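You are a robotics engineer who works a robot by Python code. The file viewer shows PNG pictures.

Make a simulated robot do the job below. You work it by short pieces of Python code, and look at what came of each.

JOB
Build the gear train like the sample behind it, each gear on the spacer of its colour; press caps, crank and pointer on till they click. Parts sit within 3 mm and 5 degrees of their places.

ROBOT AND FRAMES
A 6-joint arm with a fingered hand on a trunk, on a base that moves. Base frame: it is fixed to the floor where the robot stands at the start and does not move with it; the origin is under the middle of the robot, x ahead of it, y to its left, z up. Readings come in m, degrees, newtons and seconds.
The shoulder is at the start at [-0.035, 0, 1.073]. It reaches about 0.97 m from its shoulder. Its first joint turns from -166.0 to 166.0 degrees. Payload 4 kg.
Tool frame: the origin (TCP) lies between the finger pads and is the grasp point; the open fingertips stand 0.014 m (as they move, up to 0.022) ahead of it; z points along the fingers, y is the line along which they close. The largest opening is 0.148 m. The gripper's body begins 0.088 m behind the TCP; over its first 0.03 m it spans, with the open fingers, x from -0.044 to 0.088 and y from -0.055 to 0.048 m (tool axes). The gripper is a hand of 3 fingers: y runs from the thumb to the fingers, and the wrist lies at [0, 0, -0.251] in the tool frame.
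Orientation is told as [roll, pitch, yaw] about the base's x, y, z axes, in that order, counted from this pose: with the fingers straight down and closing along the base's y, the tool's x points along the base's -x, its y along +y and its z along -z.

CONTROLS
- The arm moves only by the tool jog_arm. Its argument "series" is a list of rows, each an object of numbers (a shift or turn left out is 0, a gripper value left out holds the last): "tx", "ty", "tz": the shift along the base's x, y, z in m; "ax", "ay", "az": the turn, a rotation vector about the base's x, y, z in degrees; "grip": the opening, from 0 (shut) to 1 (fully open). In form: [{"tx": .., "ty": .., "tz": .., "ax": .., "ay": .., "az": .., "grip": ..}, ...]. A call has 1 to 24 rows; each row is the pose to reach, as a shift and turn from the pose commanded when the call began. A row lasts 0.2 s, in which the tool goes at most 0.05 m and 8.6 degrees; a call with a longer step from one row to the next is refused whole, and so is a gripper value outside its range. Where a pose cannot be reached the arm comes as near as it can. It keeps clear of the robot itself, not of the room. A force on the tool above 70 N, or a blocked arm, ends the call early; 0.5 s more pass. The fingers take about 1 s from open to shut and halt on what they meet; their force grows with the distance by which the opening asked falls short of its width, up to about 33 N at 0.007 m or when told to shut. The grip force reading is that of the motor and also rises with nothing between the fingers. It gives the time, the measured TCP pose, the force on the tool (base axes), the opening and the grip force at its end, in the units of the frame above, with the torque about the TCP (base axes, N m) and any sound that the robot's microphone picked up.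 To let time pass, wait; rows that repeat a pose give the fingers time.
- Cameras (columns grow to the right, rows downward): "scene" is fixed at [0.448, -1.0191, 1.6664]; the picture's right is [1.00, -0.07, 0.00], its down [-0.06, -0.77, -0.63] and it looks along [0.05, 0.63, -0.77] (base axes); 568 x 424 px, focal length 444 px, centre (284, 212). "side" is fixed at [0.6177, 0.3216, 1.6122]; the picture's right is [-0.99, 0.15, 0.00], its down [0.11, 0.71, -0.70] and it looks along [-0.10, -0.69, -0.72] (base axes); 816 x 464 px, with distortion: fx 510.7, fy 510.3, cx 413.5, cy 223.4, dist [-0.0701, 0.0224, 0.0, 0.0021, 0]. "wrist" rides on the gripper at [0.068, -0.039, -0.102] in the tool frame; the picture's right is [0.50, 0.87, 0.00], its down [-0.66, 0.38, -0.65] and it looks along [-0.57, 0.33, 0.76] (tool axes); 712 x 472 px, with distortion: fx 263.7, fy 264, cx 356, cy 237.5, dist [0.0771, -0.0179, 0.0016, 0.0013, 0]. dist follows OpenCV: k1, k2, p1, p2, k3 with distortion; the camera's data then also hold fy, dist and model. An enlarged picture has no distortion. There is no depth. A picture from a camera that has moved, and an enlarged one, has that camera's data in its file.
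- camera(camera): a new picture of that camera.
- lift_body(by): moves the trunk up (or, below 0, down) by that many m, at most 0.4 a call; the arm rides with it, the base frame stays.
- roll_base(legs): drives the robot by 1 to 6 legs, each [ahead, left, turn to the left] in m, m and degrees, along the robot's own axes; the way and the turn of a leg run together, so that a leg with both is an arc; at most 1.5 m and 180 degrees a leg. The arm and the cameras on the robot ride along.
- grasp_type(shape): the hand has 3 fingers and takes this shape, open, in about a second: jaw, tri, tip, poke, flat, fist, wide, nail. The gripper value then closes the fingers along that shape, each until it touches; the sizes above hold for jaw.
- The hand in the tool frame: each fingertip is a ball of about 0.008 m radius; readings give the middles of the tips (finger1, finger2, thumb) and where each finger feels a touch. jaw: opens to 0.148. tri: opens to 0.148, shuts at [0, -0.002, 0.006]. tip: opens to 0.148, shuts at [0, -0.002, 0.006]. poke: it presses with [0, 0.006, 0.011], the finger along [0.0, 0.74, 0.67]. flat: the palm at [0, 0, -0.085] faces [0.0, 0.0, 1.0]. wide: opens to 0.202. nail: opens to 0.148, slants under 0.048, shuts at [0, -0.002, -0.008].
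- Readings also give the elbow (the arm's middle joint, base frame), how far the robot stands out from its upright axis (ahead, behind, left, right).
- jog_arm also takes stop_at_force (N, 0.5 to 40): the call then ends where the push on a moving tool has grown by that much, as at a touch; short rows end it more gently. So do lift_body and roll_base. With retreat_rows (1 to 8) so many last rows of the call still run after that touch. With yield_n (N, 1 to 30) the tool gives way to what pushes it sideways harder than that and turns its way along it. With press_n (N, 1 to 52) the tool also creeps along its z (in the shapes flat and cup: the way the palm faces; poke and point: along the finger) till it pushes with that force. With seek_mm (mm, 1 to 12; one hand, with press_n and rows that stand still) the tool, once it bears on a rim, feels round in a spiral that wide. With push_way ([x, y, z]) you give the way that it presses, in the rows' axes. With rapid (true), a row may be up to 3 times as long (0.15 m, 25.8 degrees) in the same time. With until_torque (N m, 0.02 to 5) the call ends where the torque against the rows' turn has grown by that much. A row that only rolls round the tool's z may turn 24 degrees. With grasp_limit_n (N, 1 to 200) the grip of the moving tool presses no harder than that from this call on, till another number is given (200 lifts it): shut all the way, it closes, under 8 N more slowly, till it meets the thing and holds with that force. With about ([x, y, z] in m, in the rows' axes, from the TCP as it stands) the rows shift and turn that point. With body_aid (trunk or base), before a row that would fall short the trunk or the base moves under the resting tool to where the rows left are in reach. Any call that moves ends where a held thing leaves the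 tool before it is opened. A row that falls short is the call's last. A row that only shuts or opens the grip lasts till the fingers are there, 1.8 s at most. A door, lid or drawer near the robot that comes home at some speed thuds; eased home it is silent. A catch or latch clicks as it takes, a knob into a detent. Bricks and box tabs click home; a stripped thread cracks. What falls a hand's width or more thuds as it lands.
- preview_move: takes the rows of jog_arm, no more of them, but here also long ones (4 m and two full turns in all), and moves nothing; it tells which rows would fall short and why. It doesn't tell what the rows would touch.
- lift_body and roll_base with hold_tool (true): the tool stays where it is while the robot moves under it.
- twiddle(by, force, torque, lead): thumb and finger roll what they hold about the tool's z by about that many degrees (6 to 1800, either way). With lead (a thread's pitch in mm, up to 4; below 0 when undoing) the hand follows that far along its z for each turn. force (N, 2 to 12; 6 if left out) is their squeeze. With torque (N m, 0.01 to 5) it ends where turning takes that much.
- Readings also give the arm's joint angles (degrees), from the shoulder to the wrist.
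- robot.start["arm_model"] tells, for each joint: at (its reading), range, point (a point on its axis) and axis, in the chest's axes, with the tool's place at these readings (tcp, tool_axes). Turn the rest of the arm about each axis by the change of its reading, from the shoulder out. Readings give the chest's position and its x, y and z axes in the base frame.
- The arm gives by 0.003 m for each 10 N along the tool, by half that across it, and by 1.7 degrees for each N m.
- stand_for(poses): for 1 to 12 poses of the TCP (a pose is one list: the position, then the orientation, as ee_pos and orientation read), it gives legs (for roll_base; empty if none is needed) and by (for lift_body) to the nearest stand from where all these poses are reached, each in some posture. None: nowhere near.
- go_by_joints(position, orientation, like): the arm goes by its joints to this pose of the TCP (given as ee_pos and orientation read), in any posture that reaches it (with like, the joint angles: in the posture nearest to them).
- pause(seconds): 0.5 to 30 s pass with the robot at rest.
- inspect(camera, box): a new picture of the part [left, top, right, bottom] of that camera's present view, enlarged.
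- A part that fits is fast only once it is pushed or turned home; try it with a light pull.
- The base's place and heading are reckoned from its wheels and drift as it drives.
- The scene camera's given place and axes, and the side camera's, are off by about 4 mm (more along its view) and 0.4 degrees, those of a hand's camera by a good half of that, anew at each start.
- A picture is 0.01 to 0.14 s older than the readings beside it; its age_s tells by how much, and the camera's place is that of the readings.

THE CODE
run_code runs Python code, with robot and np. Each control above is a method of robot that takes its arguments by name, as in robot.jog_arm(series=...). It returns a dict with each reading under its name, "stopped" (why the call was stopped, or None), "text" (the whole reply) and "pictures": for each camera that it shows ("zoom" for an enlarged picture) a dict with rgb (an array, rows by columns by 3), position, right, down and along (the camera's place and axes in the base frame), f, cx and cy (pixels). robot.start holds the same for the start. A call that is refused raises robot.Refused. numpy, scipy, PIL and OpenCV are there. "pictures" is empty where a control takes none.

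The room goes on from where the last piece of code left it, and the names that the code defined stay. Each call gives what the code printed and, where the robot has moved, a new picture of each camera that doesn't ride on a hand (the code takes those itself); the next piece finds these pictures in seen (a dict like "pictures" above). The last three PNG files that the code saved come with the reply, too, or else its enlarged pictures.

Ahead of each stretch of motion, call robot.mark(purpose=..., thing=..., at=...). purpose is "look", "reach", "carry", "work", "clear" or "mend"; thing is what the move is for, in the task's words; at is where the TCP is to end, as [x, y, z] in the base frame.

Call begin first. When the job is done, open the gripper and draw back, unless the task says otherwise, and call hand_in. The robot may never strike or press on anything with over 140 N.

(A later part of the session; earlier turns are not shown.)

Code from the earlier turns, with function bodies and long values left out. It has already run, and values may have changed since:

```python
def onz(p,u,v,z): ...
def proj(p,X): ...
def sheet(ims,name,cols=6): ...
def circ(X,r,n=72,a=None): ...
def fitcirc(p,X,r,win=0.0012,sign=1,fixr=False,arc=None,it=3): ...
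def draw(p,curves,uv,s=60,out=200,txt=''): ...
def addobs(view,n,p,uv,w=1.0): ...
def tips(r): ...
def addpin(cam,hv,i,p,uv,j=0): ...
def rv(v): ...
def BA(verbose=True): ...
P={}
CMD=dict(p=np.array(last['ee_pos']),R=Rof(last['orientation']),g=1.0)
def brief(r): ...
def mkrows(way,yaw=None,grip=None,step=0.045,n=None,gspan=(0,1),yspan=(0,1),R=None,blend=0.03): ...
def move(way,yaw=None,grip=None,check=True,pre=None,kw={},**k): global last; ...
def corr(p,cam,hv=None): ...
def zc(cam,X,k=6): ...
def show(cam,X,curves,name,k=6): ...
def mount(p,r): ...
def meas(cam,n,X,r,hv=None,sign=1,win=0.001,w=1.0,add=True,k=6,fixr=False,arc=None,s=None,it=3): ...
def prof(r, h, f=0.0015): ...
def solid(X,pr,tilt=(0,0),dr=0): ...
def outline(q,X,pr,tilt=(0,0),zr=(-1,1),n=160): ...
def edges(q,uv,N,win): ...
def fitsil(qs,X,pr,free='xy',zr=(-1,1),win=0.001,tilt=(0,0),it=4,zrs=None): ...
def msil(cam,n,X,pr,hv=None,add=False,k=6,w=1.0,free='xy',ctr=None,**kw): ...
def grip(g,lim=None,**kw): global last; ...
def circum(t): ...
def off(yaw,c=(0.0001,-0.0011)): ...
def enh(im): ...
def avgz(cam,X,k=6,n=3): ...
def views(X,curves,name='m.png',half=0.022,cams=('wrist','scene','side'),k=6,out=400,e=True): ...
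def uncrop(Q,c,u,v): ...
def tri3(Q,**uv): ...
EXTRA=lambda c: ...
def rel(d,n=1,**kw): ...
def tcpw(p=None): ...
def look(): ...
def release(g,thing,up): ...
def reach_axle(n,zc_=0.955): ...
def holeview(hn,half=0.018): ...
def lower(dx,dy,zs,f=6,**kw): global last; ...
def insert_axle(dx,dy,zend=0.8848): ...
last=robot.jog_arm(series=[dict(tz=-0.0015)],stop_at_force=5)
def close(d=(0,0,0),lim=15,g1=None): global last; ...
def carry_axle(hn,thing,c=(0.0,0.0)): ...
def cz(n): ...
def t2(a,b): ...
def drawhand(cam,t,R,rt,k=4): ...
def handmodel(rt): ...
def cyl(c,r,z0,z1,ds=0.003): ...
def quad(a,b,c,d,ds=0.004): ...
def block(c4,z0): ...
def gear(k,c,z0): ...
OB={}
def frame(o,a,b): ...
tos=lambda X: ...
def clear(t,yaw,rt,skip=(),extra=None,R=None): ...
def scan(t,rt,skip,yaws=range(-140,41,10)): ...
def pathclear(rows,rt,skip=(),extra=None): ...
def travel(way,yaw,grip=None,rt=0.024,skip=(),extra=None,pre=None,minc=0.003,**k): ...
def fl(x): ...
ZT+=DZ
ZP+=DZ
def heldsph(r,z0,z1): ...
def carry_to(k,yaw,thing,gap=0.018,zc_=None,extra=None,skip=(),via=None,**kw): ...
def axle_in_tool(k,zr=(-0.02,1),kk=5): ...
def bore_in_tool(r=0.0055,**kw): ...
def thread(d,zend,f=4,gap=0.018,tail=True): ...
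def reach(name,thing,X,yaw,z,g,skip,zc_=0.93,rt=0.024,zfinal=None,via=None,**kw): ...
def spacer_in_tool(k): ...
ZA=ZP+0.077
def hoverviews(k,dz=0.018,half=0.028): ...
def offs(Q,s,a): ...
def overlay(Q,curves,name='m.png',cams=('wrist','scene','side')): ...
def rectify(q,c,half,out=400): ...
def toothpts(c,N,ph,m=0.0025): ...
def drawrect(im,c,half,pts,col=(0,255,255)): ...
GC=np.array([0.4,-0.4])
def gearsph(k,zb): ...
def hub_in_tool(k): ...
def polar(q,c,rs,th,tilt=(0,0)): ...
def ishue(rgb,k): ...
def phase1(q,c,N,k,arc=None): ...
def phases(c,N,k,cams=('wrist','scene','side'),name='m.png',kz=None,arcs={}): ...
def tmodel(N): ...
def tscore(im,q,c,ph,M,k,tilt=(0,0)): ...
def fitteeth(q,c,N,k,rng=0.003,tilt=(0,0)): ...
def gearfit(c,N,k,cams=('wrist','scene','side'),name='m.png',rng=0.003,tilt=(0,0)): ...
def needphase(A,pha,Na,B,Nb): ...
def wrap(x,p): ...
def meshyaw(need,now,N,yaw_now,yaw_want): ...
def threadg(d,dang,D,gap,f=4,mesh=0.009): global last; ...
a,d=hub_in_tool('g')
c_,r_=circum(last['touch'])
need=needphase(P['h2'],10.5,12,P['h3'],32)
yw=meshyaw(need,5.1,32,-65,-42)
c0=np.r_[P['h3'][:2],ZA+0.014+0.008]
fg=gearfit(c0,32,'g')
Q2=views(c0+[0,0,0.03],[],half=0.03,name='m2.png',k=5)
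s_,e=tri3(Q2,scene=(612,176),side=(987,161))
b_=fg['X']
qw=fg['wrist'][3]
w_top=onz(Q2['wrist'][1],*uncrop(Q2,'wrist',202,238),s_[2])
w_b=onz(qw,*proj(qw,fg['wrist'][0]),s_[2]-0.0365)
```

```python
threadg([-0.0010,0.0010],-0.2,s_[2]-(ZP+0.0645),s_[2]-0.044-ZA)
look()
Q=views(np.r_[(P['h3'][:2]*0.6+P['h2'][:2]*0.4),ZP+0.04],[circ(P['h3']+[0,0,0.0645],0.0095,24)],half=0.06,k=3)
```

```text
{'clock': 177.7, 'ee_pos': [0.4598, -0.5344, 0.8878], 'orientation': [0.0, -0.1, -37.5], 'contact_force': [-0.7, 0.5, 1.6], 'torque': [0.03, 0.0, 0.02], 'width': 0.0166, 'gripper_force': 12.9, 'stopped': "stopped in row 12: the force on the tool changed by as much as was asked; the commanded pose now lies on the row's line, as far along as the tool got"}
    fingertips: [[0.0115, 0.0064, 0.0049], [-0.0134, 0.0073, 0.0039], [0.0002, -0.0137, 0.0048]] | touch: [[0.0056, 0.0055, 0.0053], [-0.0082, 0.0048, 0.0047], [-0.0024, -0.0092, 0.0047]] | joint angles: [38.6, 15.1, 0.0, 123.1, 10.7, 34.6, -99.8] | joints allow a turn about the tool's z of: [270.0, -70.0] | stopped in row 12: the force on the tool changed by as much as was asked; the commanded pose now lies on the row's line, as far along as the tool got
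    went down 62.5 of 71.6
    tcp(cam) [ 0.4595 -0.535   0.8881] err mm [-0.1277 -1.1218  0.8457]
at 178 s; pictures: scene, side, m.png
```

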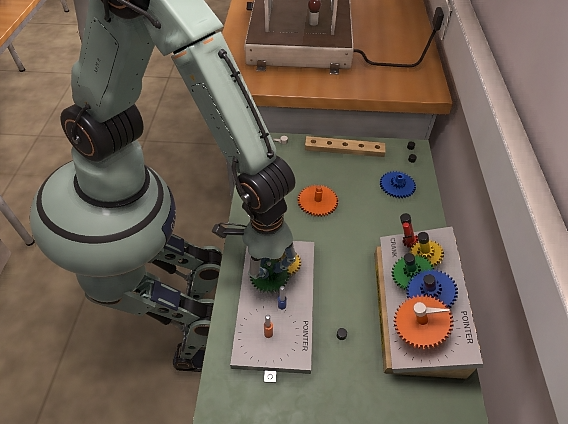

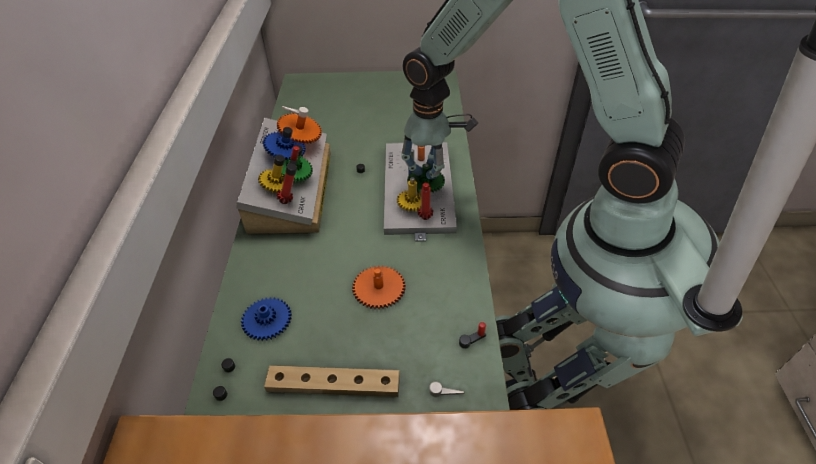

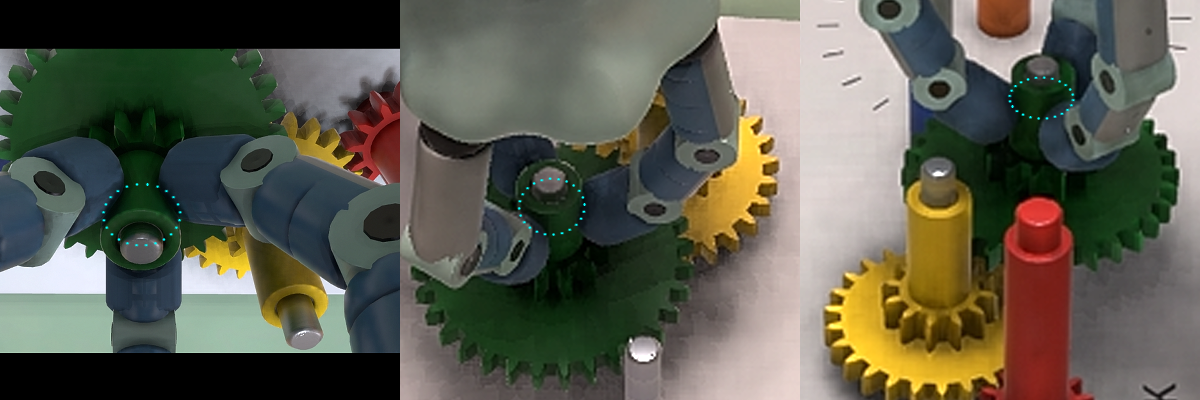

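```python
fg=gearfit(np.r_[P['h3'][:2],ZP+0.038],32,'g',rng=0.002)
fp=gearfit(np.r_[P['h2'][:2],ZP+0.0297],12,'y',cams=('side',),name='m3.png',rng=0.001)
fy=gearfit(np.r_[P['h2'][:2],ZP+0.018],26,'y',cams=('side','scene'),name=None,rng=0.001)
u=(P['h3']-P['h2'])/np.linalg.norm(P['h3']-P['h2']);cm=P['h2']+u*0.015+[0,0,0.03]
Q=views(cm,[],half=0.02,name='m2.png')
```

```text
wrist g 32 centre [ 0.4592 -0.5354  0.8583] phase 1.43 score 8.5
    scene g 32 centre [ 0.4598 -0.5355  0.8583] phase 2.48 score 4.1
    side g 32 centre [ 0.4602 -0.5333  0.8583] phase 1.82 score 4.2
    3D [ 0.4598 -0.5348  0.8571] resid mm 0.08
    side y 12 centre [ 0.4972 -0.4941  0.85  ] phase 12.43 score 1.7
    side y 26 centre [ 0.4973 -0.4949  0.8383] phase 13.4 score 12.3
    scene y 26 centre [ 0.4974 -0.4938  0.8383] phase 13.65 score 6.9
    3D [ 0.4974 -0.4942  0.839 ] resid mm 0.04
at 178 s; pictures: m.png, m3.png, m2.png
```

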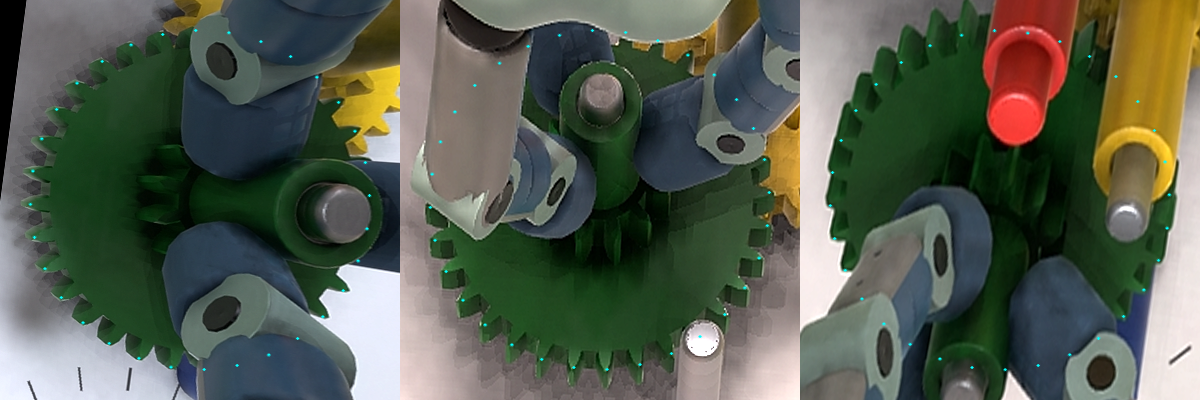

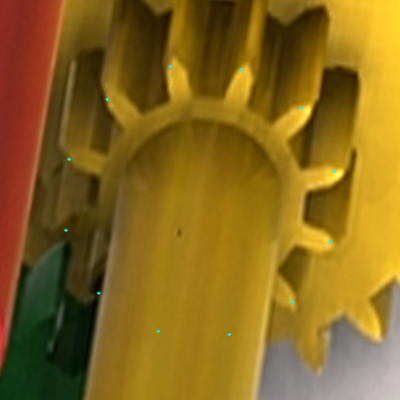

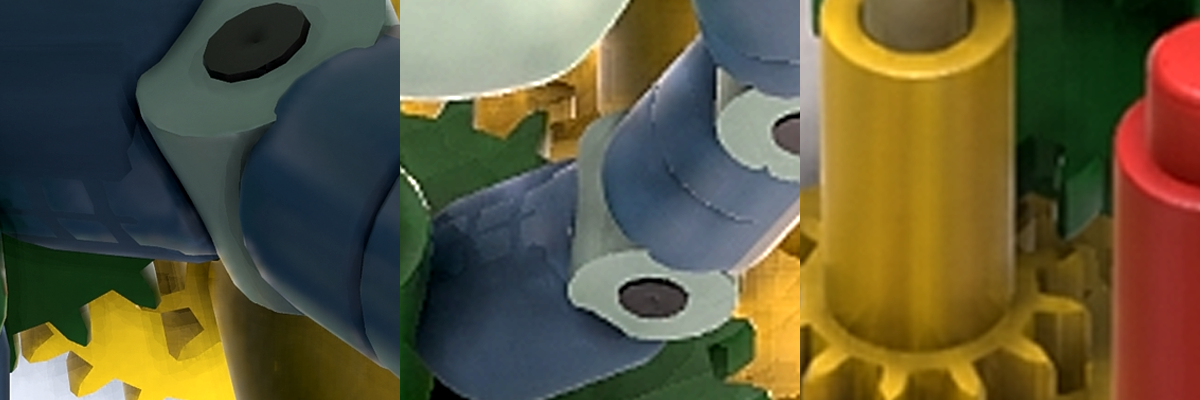

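```python
def rimview(q,c,N,ph,ang,half=0.022,out=500):
    rp=N*0.00125;m=np.array(c)+[(rp-0.006)*np.cos(np.radians(ang)),(rp-0.006)*np.sin(np.radians(ang)),0]
    im=enh(rectify(q,m,half,out)).copy()
    tp=c+tmodel(N)[:,[3,4,9]].reshape(-1,3)@rv([0,0,np.radians(ph)]).T
    return drawrect(im,m,half,tp)
cg=np.array([0.4598,-0.5349,0.8573])
cw=onz(fg['wrist'][3],*proj(fg['wrist'][3],fg['wrist'][0]),cg[2])
sheet([rimview(fg['wrist'][3],cw,32,1.43,180),rimview(fg['scene'][3],cg,32,1.43,290),rimview(fg['side'][3],cg,32,1.43,150)],'m.png',3)
```

```text
at 178 s; pictures: m.png
```

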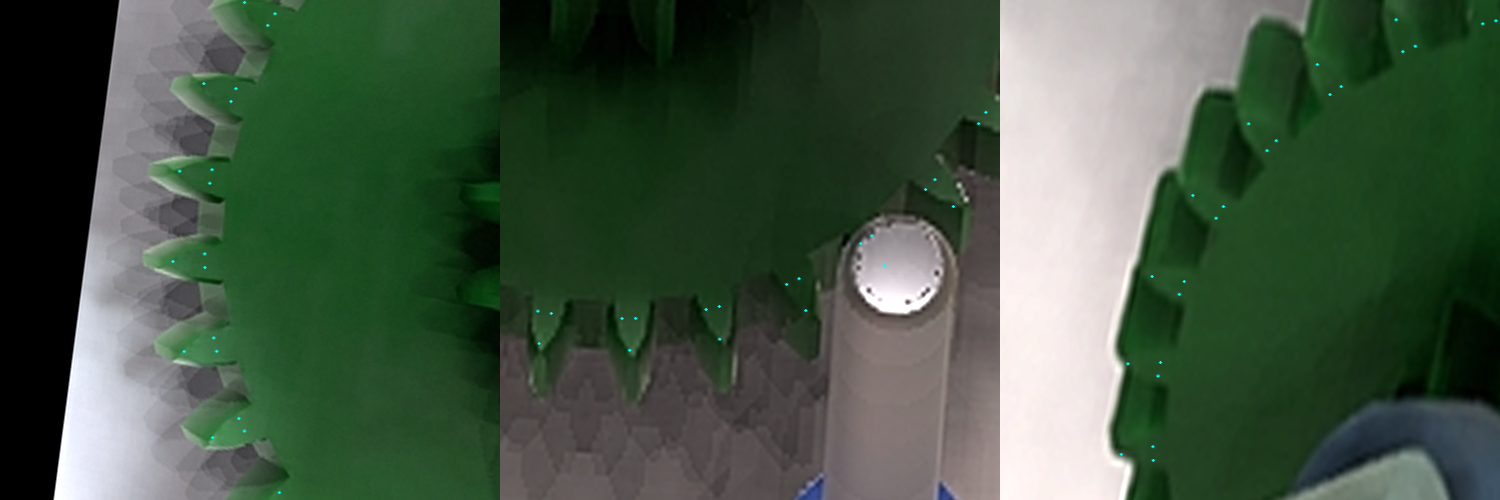

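```python
robot.mark(purpose="work",thing="green gear into mesh",at=fl(np.r_[CMD['p'][:2],0.879]))
def remesh(dang,D,dxy=(0,0),f=4):
    global last
    rows=[dict(tx=dxy[0],ty=dxy[1],tz=z,az=dang*s) for z,s in((0.001,0.5),(0.0005,1),(-0.002,1),(-0.005,1),(-D+0.002,1),(-D,1))]
    z0=CMD['p'][2];last=robot.jog_arm(series=rows,stop_at_force=f);brief(last)
    CMD['R']=rv([0,0,np.radians(dang)])@CMD['R'];CMD['p']=CMD['p']+[dxy[0],dxy[1],-D]
    if last['stopped']: CMD['p'][2]=last['ee_pos'][2]-0.0005
    print('    went down',round((z0-last['ee_pos'][2])*1e3,1),'of',round(D*1e3,1))
remesh(-2.9,0.0092)
look()
Q=views(np.r_[(P['h3'][:2]*0.6+P['h2'][:2]*0.4),ZP+0.04],[circ(P['h3']+[0,0,0.0645],0.0095,24)],half=0.06,k=3)
```

```text
{'clock': 179.4, 'ee_pos': [0.4597, -0.5339, 0.8788], 'orientation': [0.1, -0.1, -40.1], 'contact_force': [0.1, -0.5, 1.8], 'torque': [-0.01, -0.01, -0.01], 'width': 0.0166, 'gripper_force': 10.8, 'stopped': None}
    fingertips: [[0.012, 0.007, 0.0049], [-0.0134, 0.0073, 0.0039], [0.0003, -0.0153, 0.0045]] | touch: [[0.0063, 0.0056, 0.0045], [-0.0085, 0.0048, 0.0049], [-0.0016, -0.0094, 0.0048]] | joint angles: [38.3, 16.2, 0.0, 123.3, 11.1, 33.3, -97.5] | joints allow a turn about the tool's z of: [270.0, -70.0]
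    went down 8.5 of 9.2
    tcp(cam) [ 0.4585 -0.533   0.8793] err mm [-1.1804  0.833   1.2134]
at 179 s; pictures: scene, side, m.png
```

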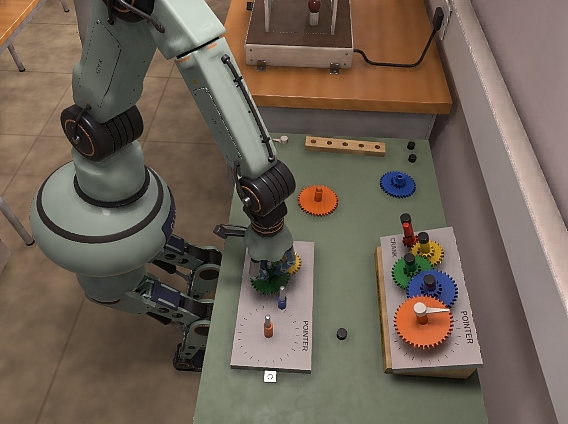

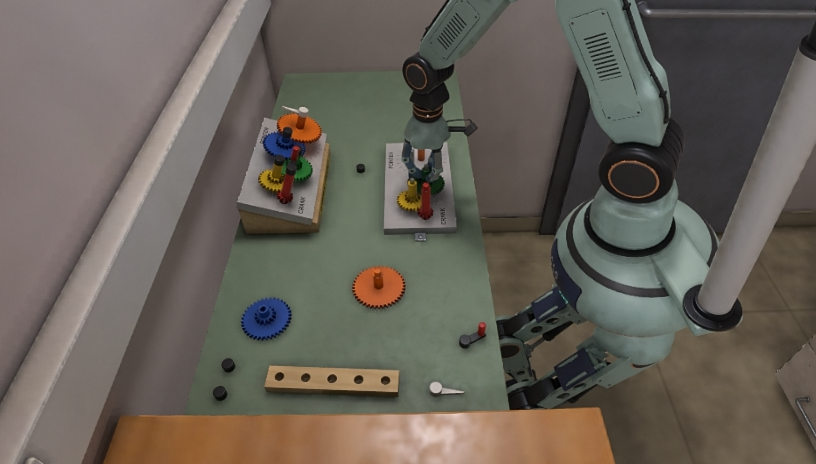

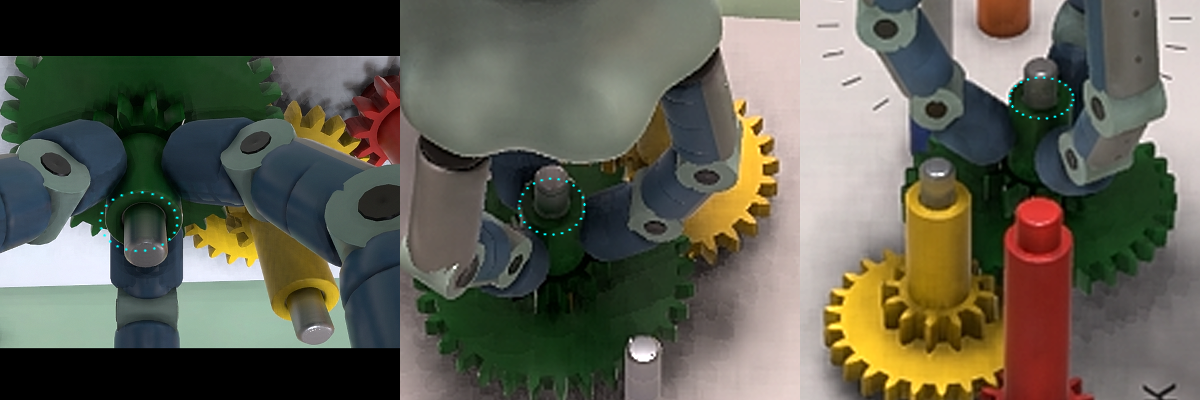

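```python
OB['g_g']=gear('g',P['h3'],ZP+0.02)
CMD['p'][2]+=0.0006
release(0.2,"green gear",0.06)
reach('g_b',"blue gear",P['g_b'],-70,ZT+0.0345,0.2,['ax_g','g_g','g_b','plate'],zc_=0.94)
IMS=[];a,d=hub_in_tool('b')
assert np.linalg.norm(d)<0.004
close(d*0.8,lim=16);c_,r_=circum(last['touch']);print(c_,r_)
look()
fp=gearfit(np.r_[P['h3'][:2],ZP+0.040],12,'g',cams=('scene','side'),name='m2.png',rng=0.001)
fb=gearfit(np.r_[P['g_b'][:2],ZT+0.009],36,'b')
```

```text
{'clock': 180.7, 'ee_pos': [0.4593, -0.5332, 0.878], 'orientation': [0.1, -0.1, -40.1], 'contact_force': [0.0, 0.3, 0.5], 'torque': [0.01, 0.04, -0.01], 'width': 0.0293, 'gripper_force': 0.0, 'stopped': None}
    mean force: [-0.16, -0.34, 0.65] | fingertips: [[0.0205, 0.0112, 0.0055], [-0.0206, 0.0114, 0.0066], [-0.0002, -0.0212, 0.0065]] | joint angles: [38.3, 16.3, 0.0, 123.3, 11.1, 33.2, -97.5] | joints allow a turn about the tool's z of: [270.0, -70.0]
    path clearance 23.6 ('g_r', 4) rows 18
{'clock': 184.8, 'ee_pos': [0.813, -0.2513, 0.8347], 'orientation': [-0.1, 0.1, -69.8], 'contact_force': [-0.3, 0.1, -0.5], 'torque': [-0.01, 0.03, -0.02], 'width': 0.0286, 'gripper_force': 0.0, 'stopped': None}
    fingertips: [[0.0205, 0.0112, 0.0055], [-0.0206, 0.0114, 0.0066], [-0.0002, -0.0212, 0.0065]] | joint angles: [-3.4, 53.9, 0.0, 52.9, -0.5, 63.7, -16.8] | joints allow a turn about the tool's z of: [190.0, -150.0]
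    cmd [ 0.8138 -0.2522  0.8348] err mm [-0.8088  0.9379 -0.1   ]
    tcp(cam) [ 0.8136 -0.2529  0.8349] err mm [-0.1675 -0.6824  0.1475]
wrist g_b [ 0.8134 -0.2538  0.8347] d mm [ 0.15   -1.8272] dia 10.68 res 0.072
in tool [-0.7849 -0.4922  0.2765]
{'clock': 185.9, 'ee_pos': [0.8149, -0.254, 0.8341], 'orientation': [-0.1, 0.1, -69.8], 'contact_force': [0.0, -0.3, 0.6], 'torque': [0.01, 0.03, 0.03], 'width': 0.0149, 'gripper_force': 10.9, 'stopped': None}
    fingertips: [[0.0146, 0.0085, 0.0056], [-0.0122, 0.0073, 0.0057], [0.0002, -0.0129, 0.0056]] | touch: [[0.0086, 0.0063, 0.0058], [-0.0072, 0.0052, 0.0045], [0.0023, -0.0063, 0.0052]] | joint angles: [-3.3, 53.8, 0.0, 53.0, -0.5, 63.5, -16.9] | joints allow a turn about the tool's z of: [190.0, -150.0]
[0.0009 0.0023] 0.008660186155089017
    tcp(cam) [ 0.8137 -0.2531  0.8336] err mm [-0.3943  0.08   -1.2035]
    scene g 12 centre [ 0.4601 -0.5347  0.8603] phase 9.2 score 5.8
    side g 12 centre [ 0.4603 -0.5342  0.8603] phase 9.82 score 4.9
    3D [ 0.4601 -0.5345  0.8601] resid mm 0.08
    wrist b 36 centre [ 0.8133 -0.2499  0.8093] phase 3.63 score 18.2
    scene b 36 centre [ 0.8138 -0.251   0.8093] phase 3.83 score 21.3
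    side b 36 centre [ 0.8138 -0.2484  0.8093] phase 3.94 score 23.6
    3D [ 0.8143 -0.2496  0.8078] resid mm 0.09
at 186 s; pictures: scene, side, m2.png, m.png
```

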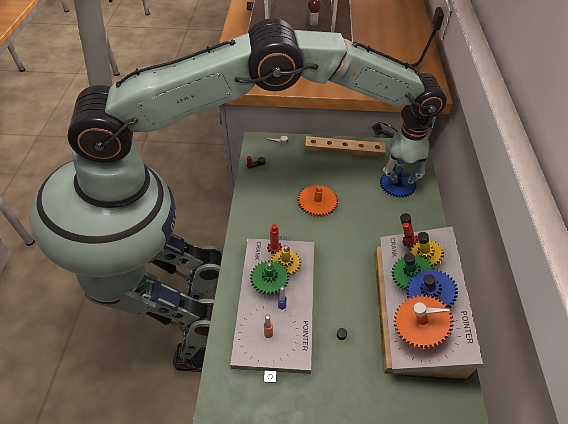

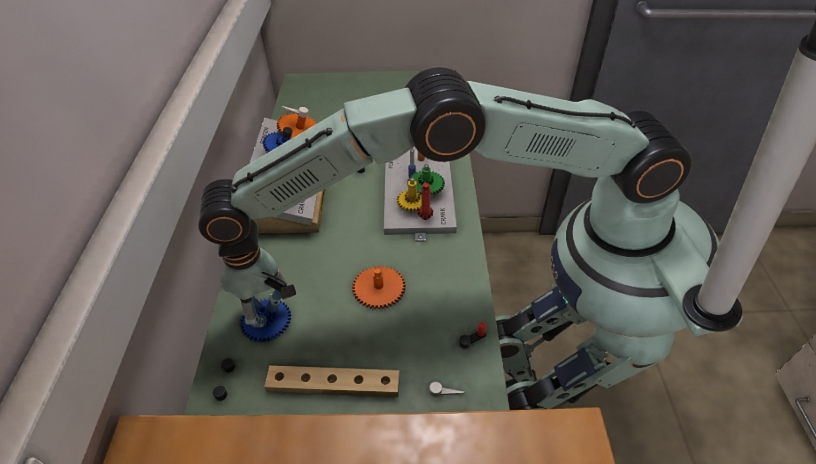

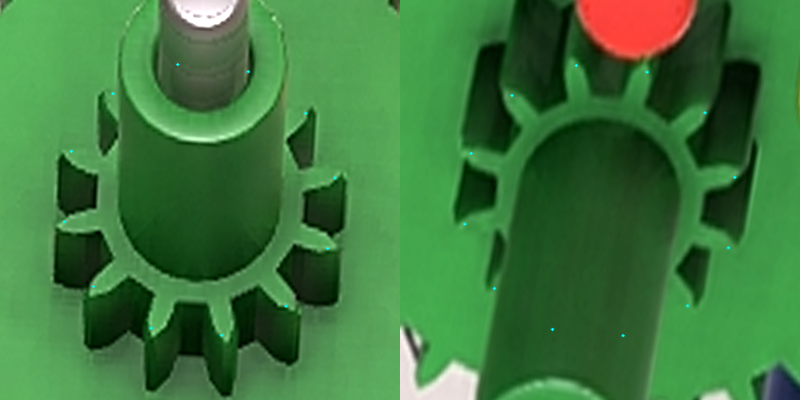

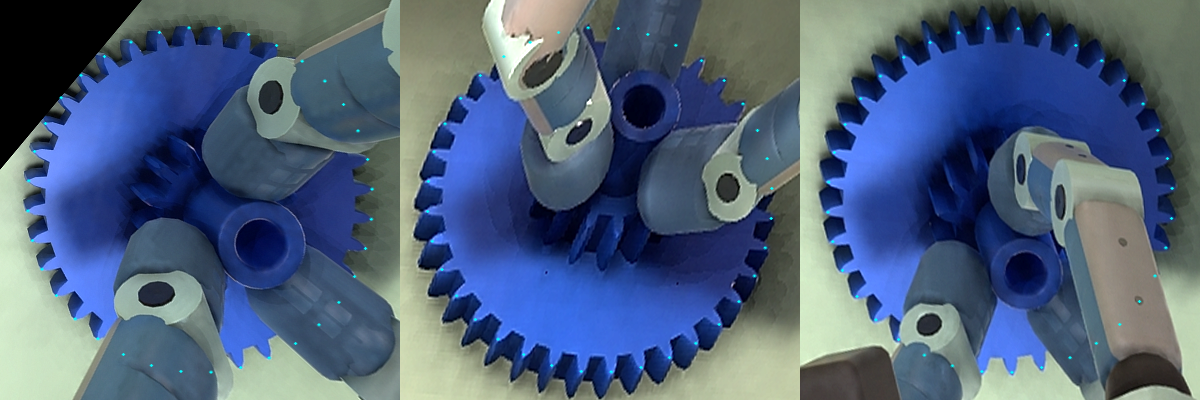

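```python
need=needphase(P['h3'],9.6,12,P['h4'],36);yw=meshyaw(need,3.85,36,-70,-93);print(need,yw)
print(clear(np.r_[P['h4'][:2],ZP+0.064],yw,0.023,['ax_b','sp_b','g_b']))
del OB['g_b']
HELD=dict(c=np.array([0.0020,0.0015]),top=-0.0003,h=0.0344,zend=ZP+0.064)
carry_to('b',yw,"blue gear onto the fourth axle",gap=0.014,zc_=0.96,extra=gearsph('b',0.034),yspan=(0.2,0.9))
c0=np.r_[P['h4'][:2],ZA+0.014+0.008]
fb=gearfit(c0,36,'b')
Q2=views(c0+[0,0,0.022],[],half=0.03,name='m2.png',k=5)
```

```text
1.4233219330823914 -92.4266780669176
(np.float64(0.021585792087541293), 'g_g')
    path clearance 13.2 ('ax_b', 18) rows 17
{'clock': 190.1, 'ee_pos': [0.4807, -0.5928, 0.9455], 'orientation': [0.3, 0.0, -92.6], 'contact_force': [0.9, 0.2, -0.2], 'torque': [0.02, 0.0, 0.04], 'width': 0.014, 'gripper_force': 15.6, 'stopped': None}
    fingertips: [[0.0136, 0.0088, 0.0062], [-0.0113, 0.0072, 0.0054], [0.0001, -0.0112, 0.0051]] | touch: [[0.0102, 0.005, 0.0056], [-0.0068, 0.0063, 0.0054], [0.0008, -0.0058, 0.0049]] | joint angles: [43.7, 15.5, 0.0, 110.1, 9.2, 47.5, -47.2] | joints allow a turn about the tool's z of: [220.0, -120.0]
    cmd [ 0.4811 -0.5927  0.9454] err mm [-0.3877 -0.0785  0.1   ]
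    tcp(cam) [ 0.4806 -0.5934  0.945 ] err mm [-0.5175 -0.6872 -0.4215]
    wrist b 36 centre [ 0.4828 -0.5916  0.9193] phase 0.57 score 12.5
    scene b 36 centre [ 0.4829 -0.5919  0.9193] phase 9.82 score 12.5
    side b 36 centre [ 0.4829 -0.5911  0.9193] phase 0.53 score 7.8
    3D [ 0.4829 -0.5917  0.919 ] resid mm 0.06
at 190 s; pictures: scene, side, m.png, m2.png
```

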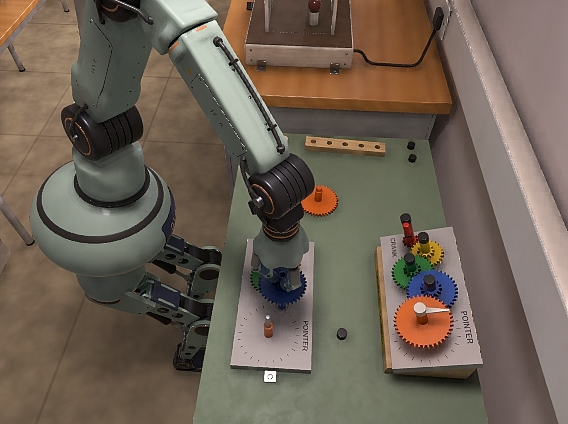

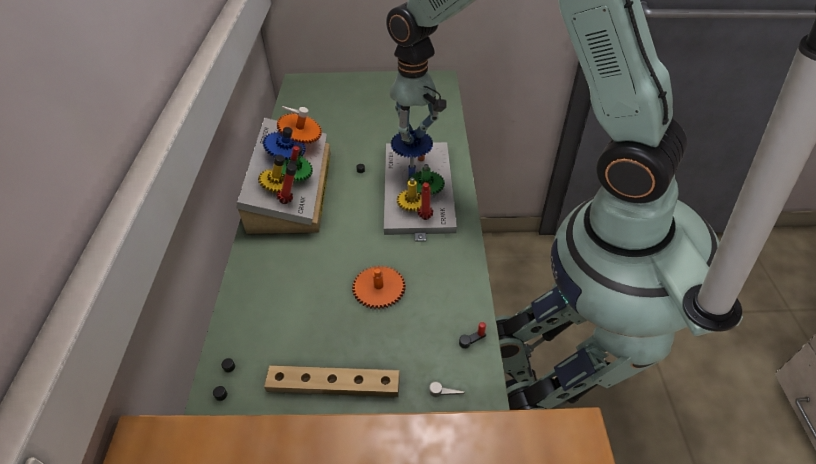

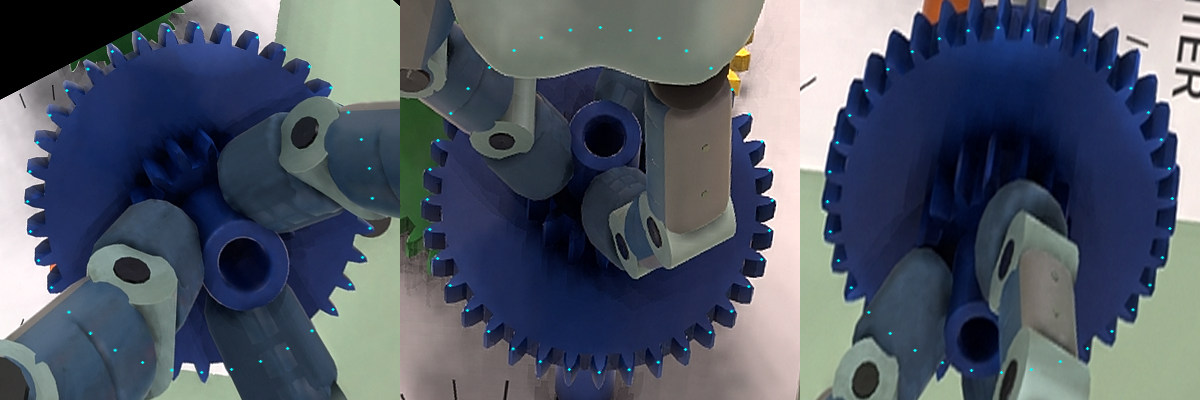

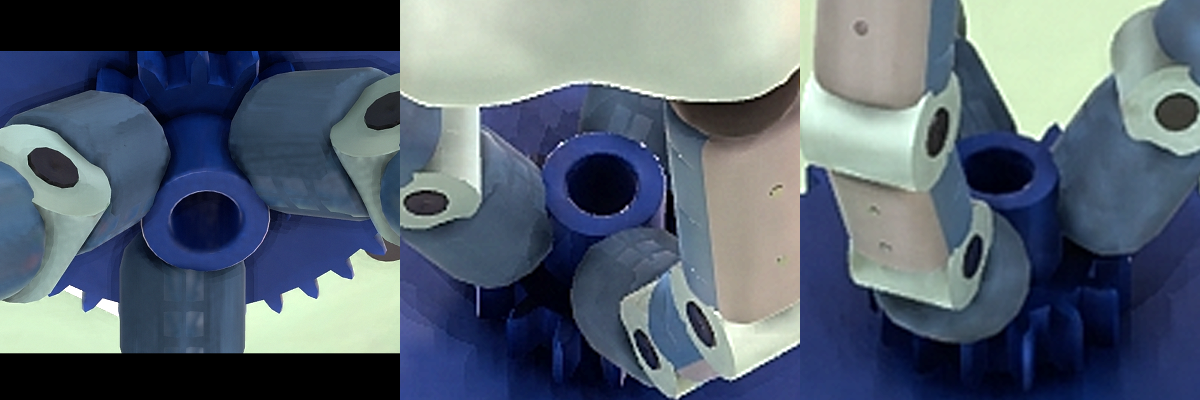

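```python
s_,e=tri3(Q2,scene=(604,185),side=(997,171));b_=fb['X'];print(s_,e,'tilt',np.degrees((s_-b_)[:2]/(s_-b_)[2]),'h',(s_-b_)[2])
def threadg1(d,dang,D,gap,f=4):
    global last
    zs=[0.005,max(gap-0.005,0.009),gap-0.001,gap+0.002,gap+0.006]
    zs+=list(np.linspace(gap+0.006,D,max(2,int((D-gap-0.006)/0.012)+2))[1:])
    rows=[dict(tx=float(d[0]),ty=float(d[1]),tz=-float(z),az=float(dang)*min(1,(i+1)/2)) for i,z in enumerate(zs)]
    z0=CMD['p'][2]
    last=robot.jog_arm(series=rows,stop_at_force=f);brief(last)
    CMD['R']=rv([0,0,np.radians(dang)])@CMD['R'];CMD['p']=CMD['p']+[d[0],d[1],-D]
    if last['stopped']: CMD['p'][2]=last['ee_pos'][2]-0.0005
    print('    went down',round((z0-last['ee_pos'][2])*1e3,1),'of',round(D*1e3,1))
Dt=s_[2]-(ZP+0.0645)
threadg1([-0.0003,0.0009],1.1,Dt-0.0125,s_[2]-0.0344-ZA)
look()
fb=gearfit(np.r_[P['h4'][:2],ZP+0.038+0.0125],36,'b',rng=0.002)
```

```text
[ 0.4831 -0.5912  0.9464] [np.float64(8.715296676904104e-05), np.float64(8.715296676894336e-05)] tilt [0.4788 0.8806] h 0.02739031718317686
{'clock': 192.8, 'ee_pos': [0.4801, -0.5908, 0.8963], 'orientation': [0.1, -0.1, -91.3], 'contact_force': [-0.6, 0.6, -0.4], 'torque': [0.0, 0.0, 0.01], 'width': 0.0139, 'gripper_force': 11.7, 'stopped': None}
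    fingertips: [[0.0136, 0.0088, 0.0062], [-0.0128, 0.0087, 0.0053], [0.0001, -0.0112, 0.0051]] | touch: [[0.0087, 0.0074, 0.0058], [-0.0071, 0.0051, 0.0052], [0.0007, -0.0061, 0.0057]] | joint angles: [42.7, 20.4, 0.0, 112.4, 10.2, 40.4, -49.0] | joints allow a turn about the tool's z of: [220.0, -120.0]
    went down 49.1 of 49.1
    tcp(cam) [ 0.4806 -0.5926  0.8949] err mm [-0.197  -0.7889 -1.4956]
    wrist b 36 centre [ 0.4829 -0.5901  0.8708] phase 1.65 score 10.2
    scene b 36 centre [ 0.4837 -0.5909  0.8708] phase 0.59 score 13.7
    side b 36 centre [ 0.4835 -0.5896  0.8708] phase 1.55 score 10.4
    3D [ 0.4835 -0.5905  0.8701] resid mm 0.13
at 193 s; pictures: scene, side, m.png
```

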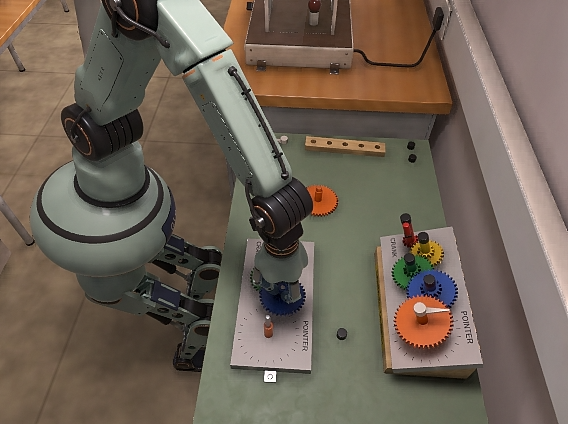

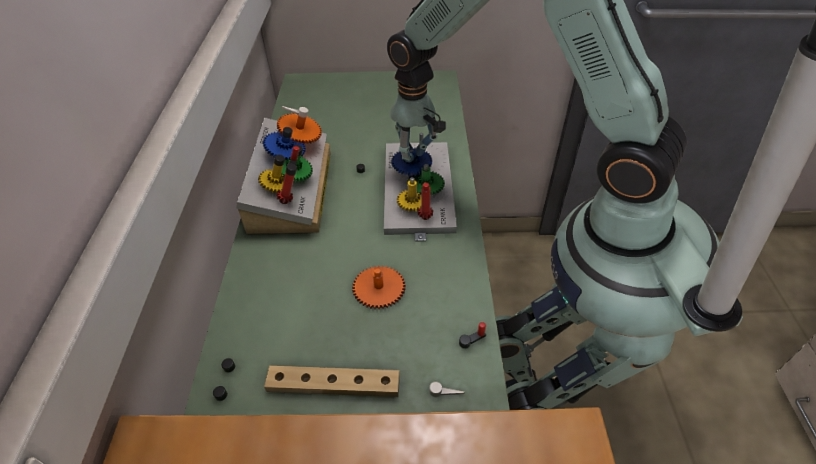

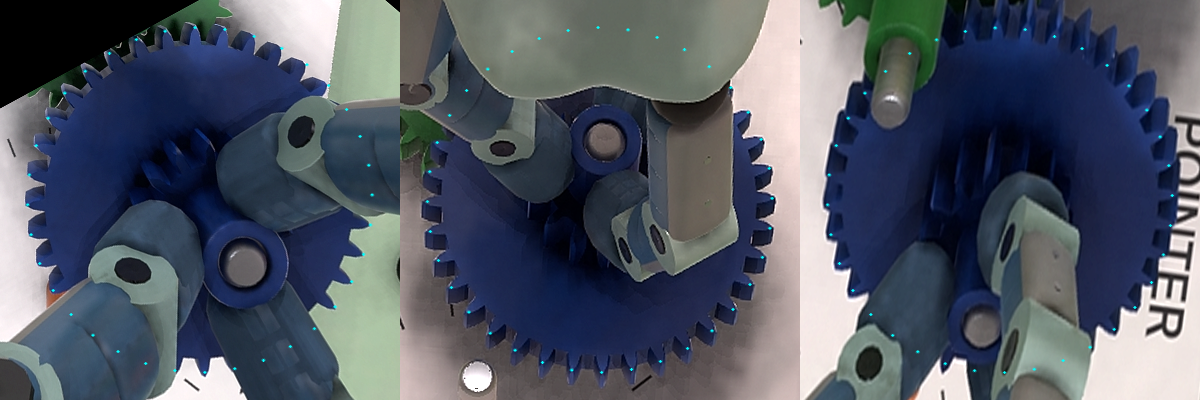

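```python
def settle(d,dang,D,f=4):
    global last
    rows=[dict(tx=float(d[0]),ty=float(d[1]),tz=-float(z),az=float(dang)) for z in(0.001,0.003,0.006,0.009,D-0.001,D)]
    z0=CMD['p'][2];last=robot.jog_arm(series=rows,stop_at_force=f);brief(last)
    CMD['R']=rv([0,0,np.radians(dang)])@CMD['R'];CMD['p']=CMD['p']+[d[0],d[1],-D]
    if last['stopped']: CMD['p'][2]=last['ee_pos'][2]-0.0005
    print('    went down',round((z0-last['ee_pos'][2])*1e3,1),'of',round(D*1e3,1))
settle([-0.0006,-0.0002],0.3,0.0122)
look()
Q=views(np.r_[(P['h4'][:2]*0.6+P['h3'][:2]*0.4),ZP+0.045],[circ(P['h4']+[0,0,0.0645],0.0095,24)],half=0.06,k=3)
```

```text
{'clock': 194.4, 'ee_pos': [0.4798, -0.5907, 0.8841], 'orientation': [0.1, -0.1, -91.3], 'contact_force': [-0.9, -0.4, 2.1], 'torque': [0.04, -0.01, -0.02], 'width': 0.0133, 'gripper_force': 13.7, 'stopped': None}
    fingertips: [[0.0136, 0.0105, 0.0054], [-0.0128, 0.0087, 0.0053], [0.0001, -0.0112, 0.0051]] | touch: [[0.0094, 0.0078, 0.0049], [-0.0071, 0.0069, 0.005], [0.0014, -0.006, 0.0042]] | joint angles: [42.6, 21.6, 0.0, 112.8, 10.5, 38.8, -49.4] | joints allow a turn about the tool's z of: [220.0, -120.0]
    went down 12.2 of 12.2
    tcp(cam) [ 0.4802 -0.5926  0.884 ] err mm [-0.0135 -0.5624 -0.1578]
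at 194 s; pictures: scene, side, m.png
```

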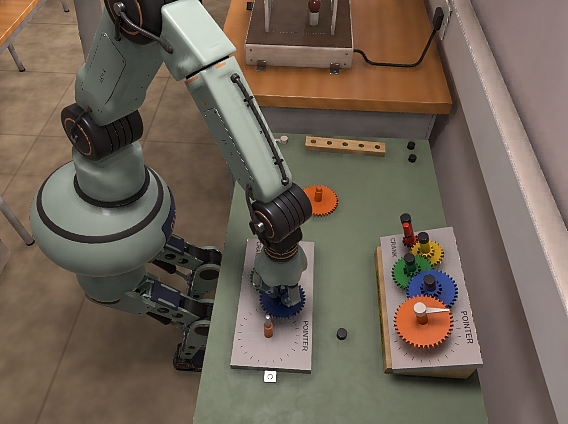

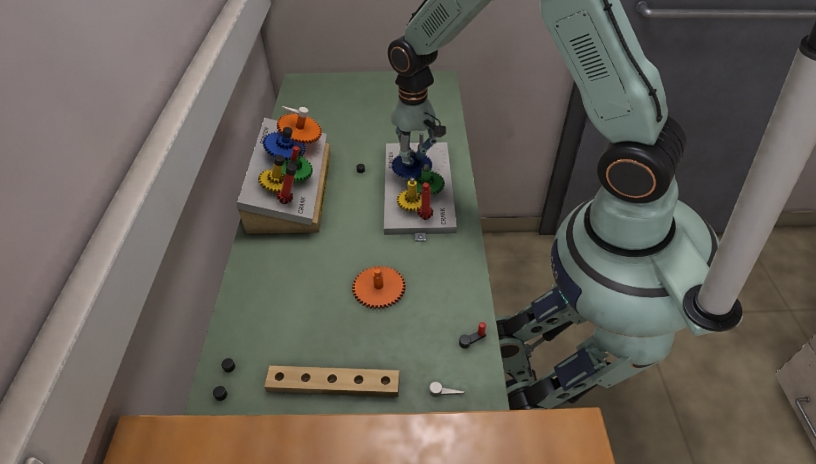

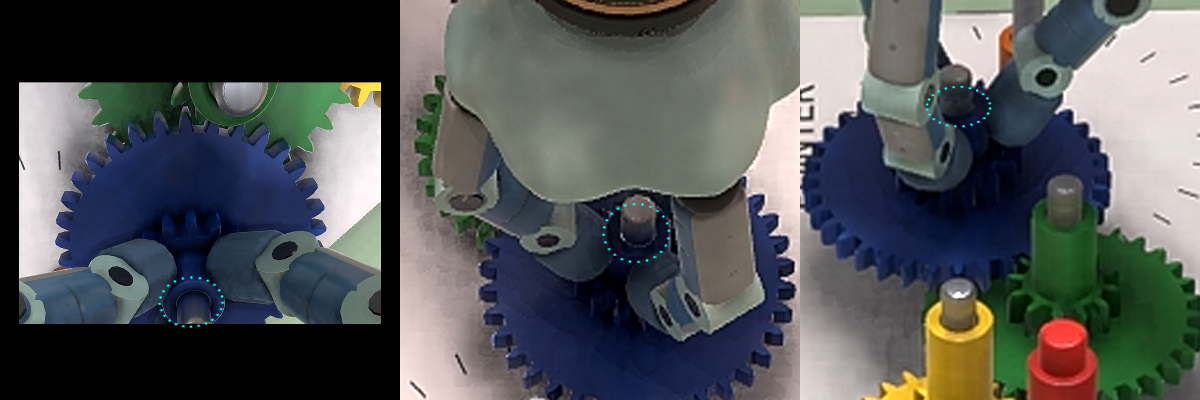

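```python
OB['g_b']=gear('b',P['h4'],ZP+0.03)
release(0.2,"blue gear",0.06)
reach('g_o',"orange gear",P['g_o'],-70,ZT+0.036,0.2,['ax_b','g_b','g_o','plate'],zc_=0.938)
STUB=prof(0.0065,0.008,0.0012)
IMS=[];y=msil('wrist','g_o',P['g_o'],STUB,zr=(-0.006,1),k=4,win=0.002,it=5);t,R=tcpw();a=R.T@(y-t)*1e3;print('in tool',a)
d=R@np.r_[(a[:2]-GC)*1e-3,0]
assert np.linalg.norm(d)<0.004
close(d*0.7,lim=16);c_,r_=circum(last['touch']);print(c_,r_)
look()
fp=gearfit(np.r_[P['h4'][:2],ZP+0.050],14,'b',cams=('scene','side'),name='m2.png',rng=0.001)
fo=gearfit(np.r_[P['g_o'][:2],ZT+0.008],40,'o')
```

```text
{'clock': 195.8, 'ee_pos': [0.4804, -0.5916, 0.8837], 'orientation': [0.1, -0.1, -91.3], 'contact_force': [-0.3, 0.6, -0.5], 'torque': [0.01, -0.01, 0.0], 'width': 0.0304, 'gripper_force': 0.1, 'stopped': None}
    mean force: [0.0, -0.22, 1.36] | fingertips: [[0.0211, 0.0121, 0.0054], [-0.021, 0.0118, 0.0063], [-0.0002, -0.023, 0.006]] | joint angles: [42.6, 21.6, 0.0, 112.8, 10.5, 38.7, -49.3] | joints allow a turn about the tool's z of: [220.0, -120.0]
    path clearance 22.6 ('sp_b', 0) rows 14
{'clock': 199.2, 'ee_pos': [0.5947, -0.2929, 0.8357], 'orientation': [-0.2, 0.2, -70.3], 'contact_force': [0.2, -0.2, 0.1], 'torque': [0.0, -0.02, -0.04], 'width': 0.0289, 'gripper_force': 0.0, 'stopped': None}
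    fingertips: [[0.0198, 0.0119, 0.0053], [-0.0196, 0.0112, 0.006], [-0.0002, -0.023, 0.006]] | joint angles: [0.4, 24.9, 0.0, 113.4, 0.3, 32.1, -20.7] | joints allow a turn about the tool's z of: [190.0, -150.0]
    cmd [ 0.596  -0.293   0.8363] err mm [-1.2814  0.1062 -0.6   ]
    tcp(cam) [ 0.5952 -0.2933  0.8353] err mm [-0.7864 -0.3392 -1.04  ]
wrist g_o [ 0.5952 -0.293   0.8535] d mm [-0.3162 -0.1973  0.    ] tilt [0. 0.] dr 0.0 res 0.016
in tool [  0.4089   0.083  -18.2604]
{'clock': 200.3, 'ee_pos': [0.5946, -0.2929, 0.8359], 'orientation': [-0.1, 0.2, -70.3], 'contact_force': [1.0, -0.1, -0.2], 'torque': [0.0, 0.03, 0.0], 'width': 0.0124, 'gripper_force': 12.8, 'stopped': None}
    mean force: [-0.32, 0.28, 0.1] | fingertips: [[0.0122, 0.0069, 0.0065], [-0.0138, 0.0069, 0.0057], [0.0008, -0.0125, 0.0071]] | touch: [[0.0079, 0.0055, 0.0059], [-0.0094, 0.0057, 0.0061], [0.0014, -0.007, 0.0067]] | joint angles: [0.4, 24.8, 0.0, 113.5, 0.3, 32.0, -20.7] | joints allow a turn about the tool's z of: [190.0, -150.0]
[-0.0008  0.0021] 0.009339723275450585
    tcp(cam) [ 0.5952 -0.2933  0.8355] err mm [-0.8071 -0.327  -0.804 ]
    scene b 14 centre [ 0.4831 -0.591   0.8703] phase 16.77 score 9.3
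    side b 14 centre [ 0.4834 -0.5907  0.8703] phase 17.32 score 4.0
    3D [ 0.4832 -0.5909  0.8702] resid mm 0.14
    wrist o 40 centre [ 0.5966 -0.2928  0.8083] phase 3.68 score 18.3
    scene o 40 centre [ 0.5971 -0.2923  0.8083] phase 3.35 score 24.1
    side o 40 centre [ 0.5969 -0.2917  0.8083] phase 3.59 score 23.8
    3D [ 0.597 -0.292  0.808] resid mm 0.08
at 200 s; pictures: scene, side, m2.png, m.png
```

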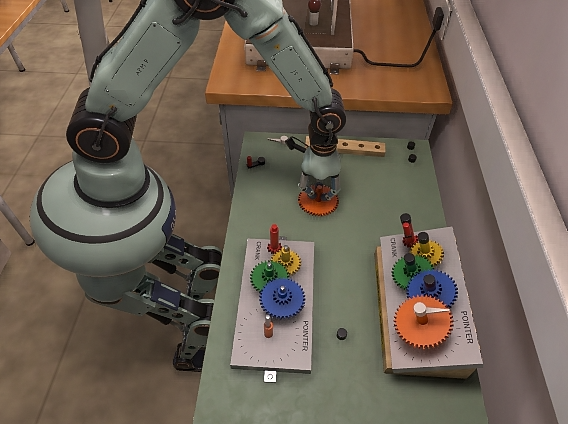

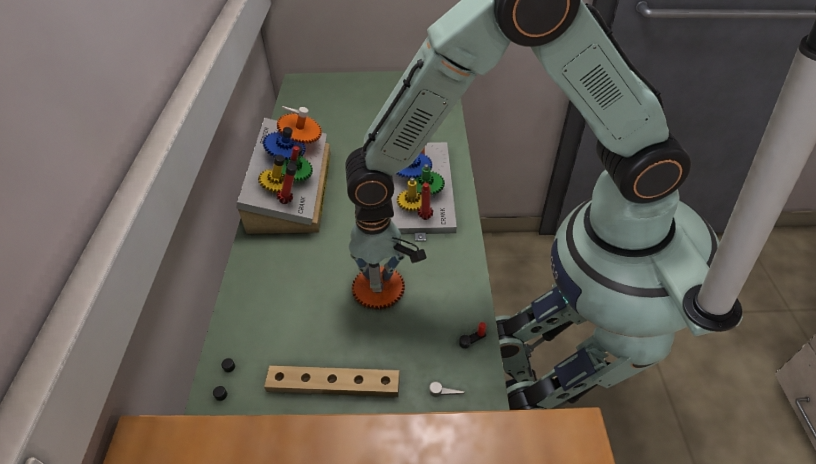

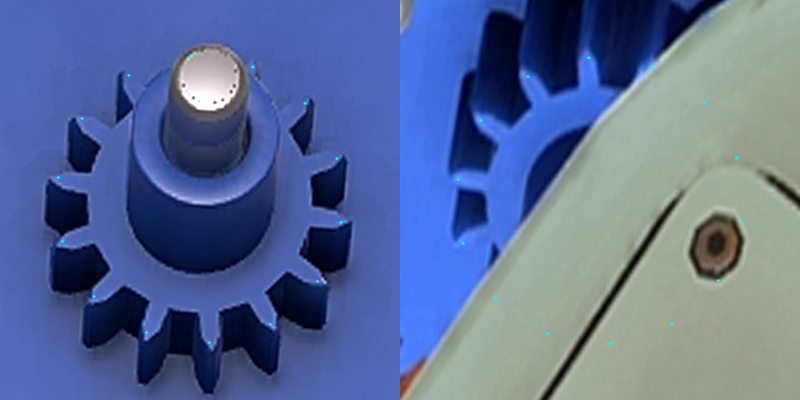

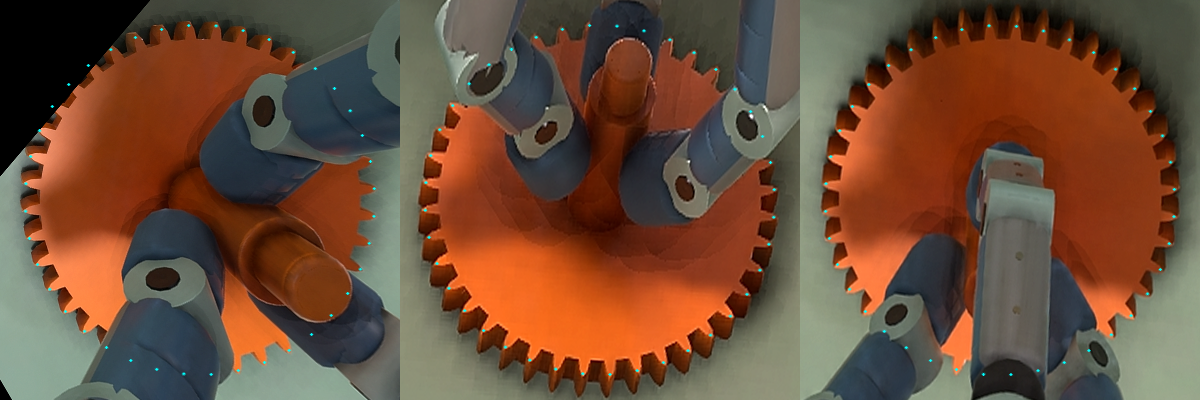

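```python
need=needphase(fp['X'],17.0,14,P['h5'],40);yw=meshyaw(need,3.5,40,-70,-58);print(need,yw)
print(clear(np.r_[P['h5'][:2],ZP+0.076],yw,0.023,['ax_o','sp_o','g_o']))
del OB['g_o']
HELD=dict(c=np.array([0.0,0.0019]),top=-0.018,h=0.0535,zend=ZP+0.076)
carry_to('o',yw,"orange gear onto the pointer axle",gap=0.014,zc_=0.964,extra=gearsph('o',0.0355),yspan=(0.2,0.9))
c0=np.r_[P['h5'][:2],ZA+0.014+0.008]
fo=gearfit(c0,40,'o')
Q2=views(c0+[0,0,0.035],[],half=0.03,name='m2.png',k=5)
```

```text
1.0321654661828035 -54.4678345338172
(np.float64(0.022629488150192625), 'g_b')
    path clearance 13.0 ('ax_o', 16) rows 15
{'clock': 204.2, 'ee_pos': [0.4491, -0.6518, 0.9467], 'orientation': [0.0, -0.2, -54.2], 'contact_force': [-0.5, 0.1, -0.9], 'torque': [-0.02, 0.02, 0.01], 'width': 0.0125, 'gripper_force': 15.9, 'stopped': None}
    fingertips: [[0.0128, 0.0068, 0.0056], [-0.0127, 0.0088, 0.0048], [0.0004, -0.0124, 0.0057]] | touch: [[0.0082, 0.0056, 0.0062], [-0.0087, 0.0061, 0.0043], [0.0001, -0.0075, 0.005]] | joint angles: [51.4, 19.0, 0.0, 105.8, 10.0, 49.5, -93.6] | joints allow a turn about the tool's z of: [260.0, -80.0]
    cmd [ 0.4496 -0.6519  0.9468] err mm [-0.5031  0.0527 -0.1   ]
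    tcp(cam) [ 0.4499 -0.6525  0.9459] err mm [ 0.2825 -0.636  -0.9158]
    wrist o 40 centre [ 0.451  -0.6514  0.9193] phase 4.09 score 15.8
    scene o 40 centre [ 0.4516 -0.6505  0.9193] phase 3.38 score 12.6
    side o 40 centre [ 0.4513 -0.6507  0.9193] phase 3.54 score 16.2
    3D [ 0.4515 -0.6505  0.9195] resid mm 0.13
at 204 s; pictures: scene, side, m.png, m2.png
```

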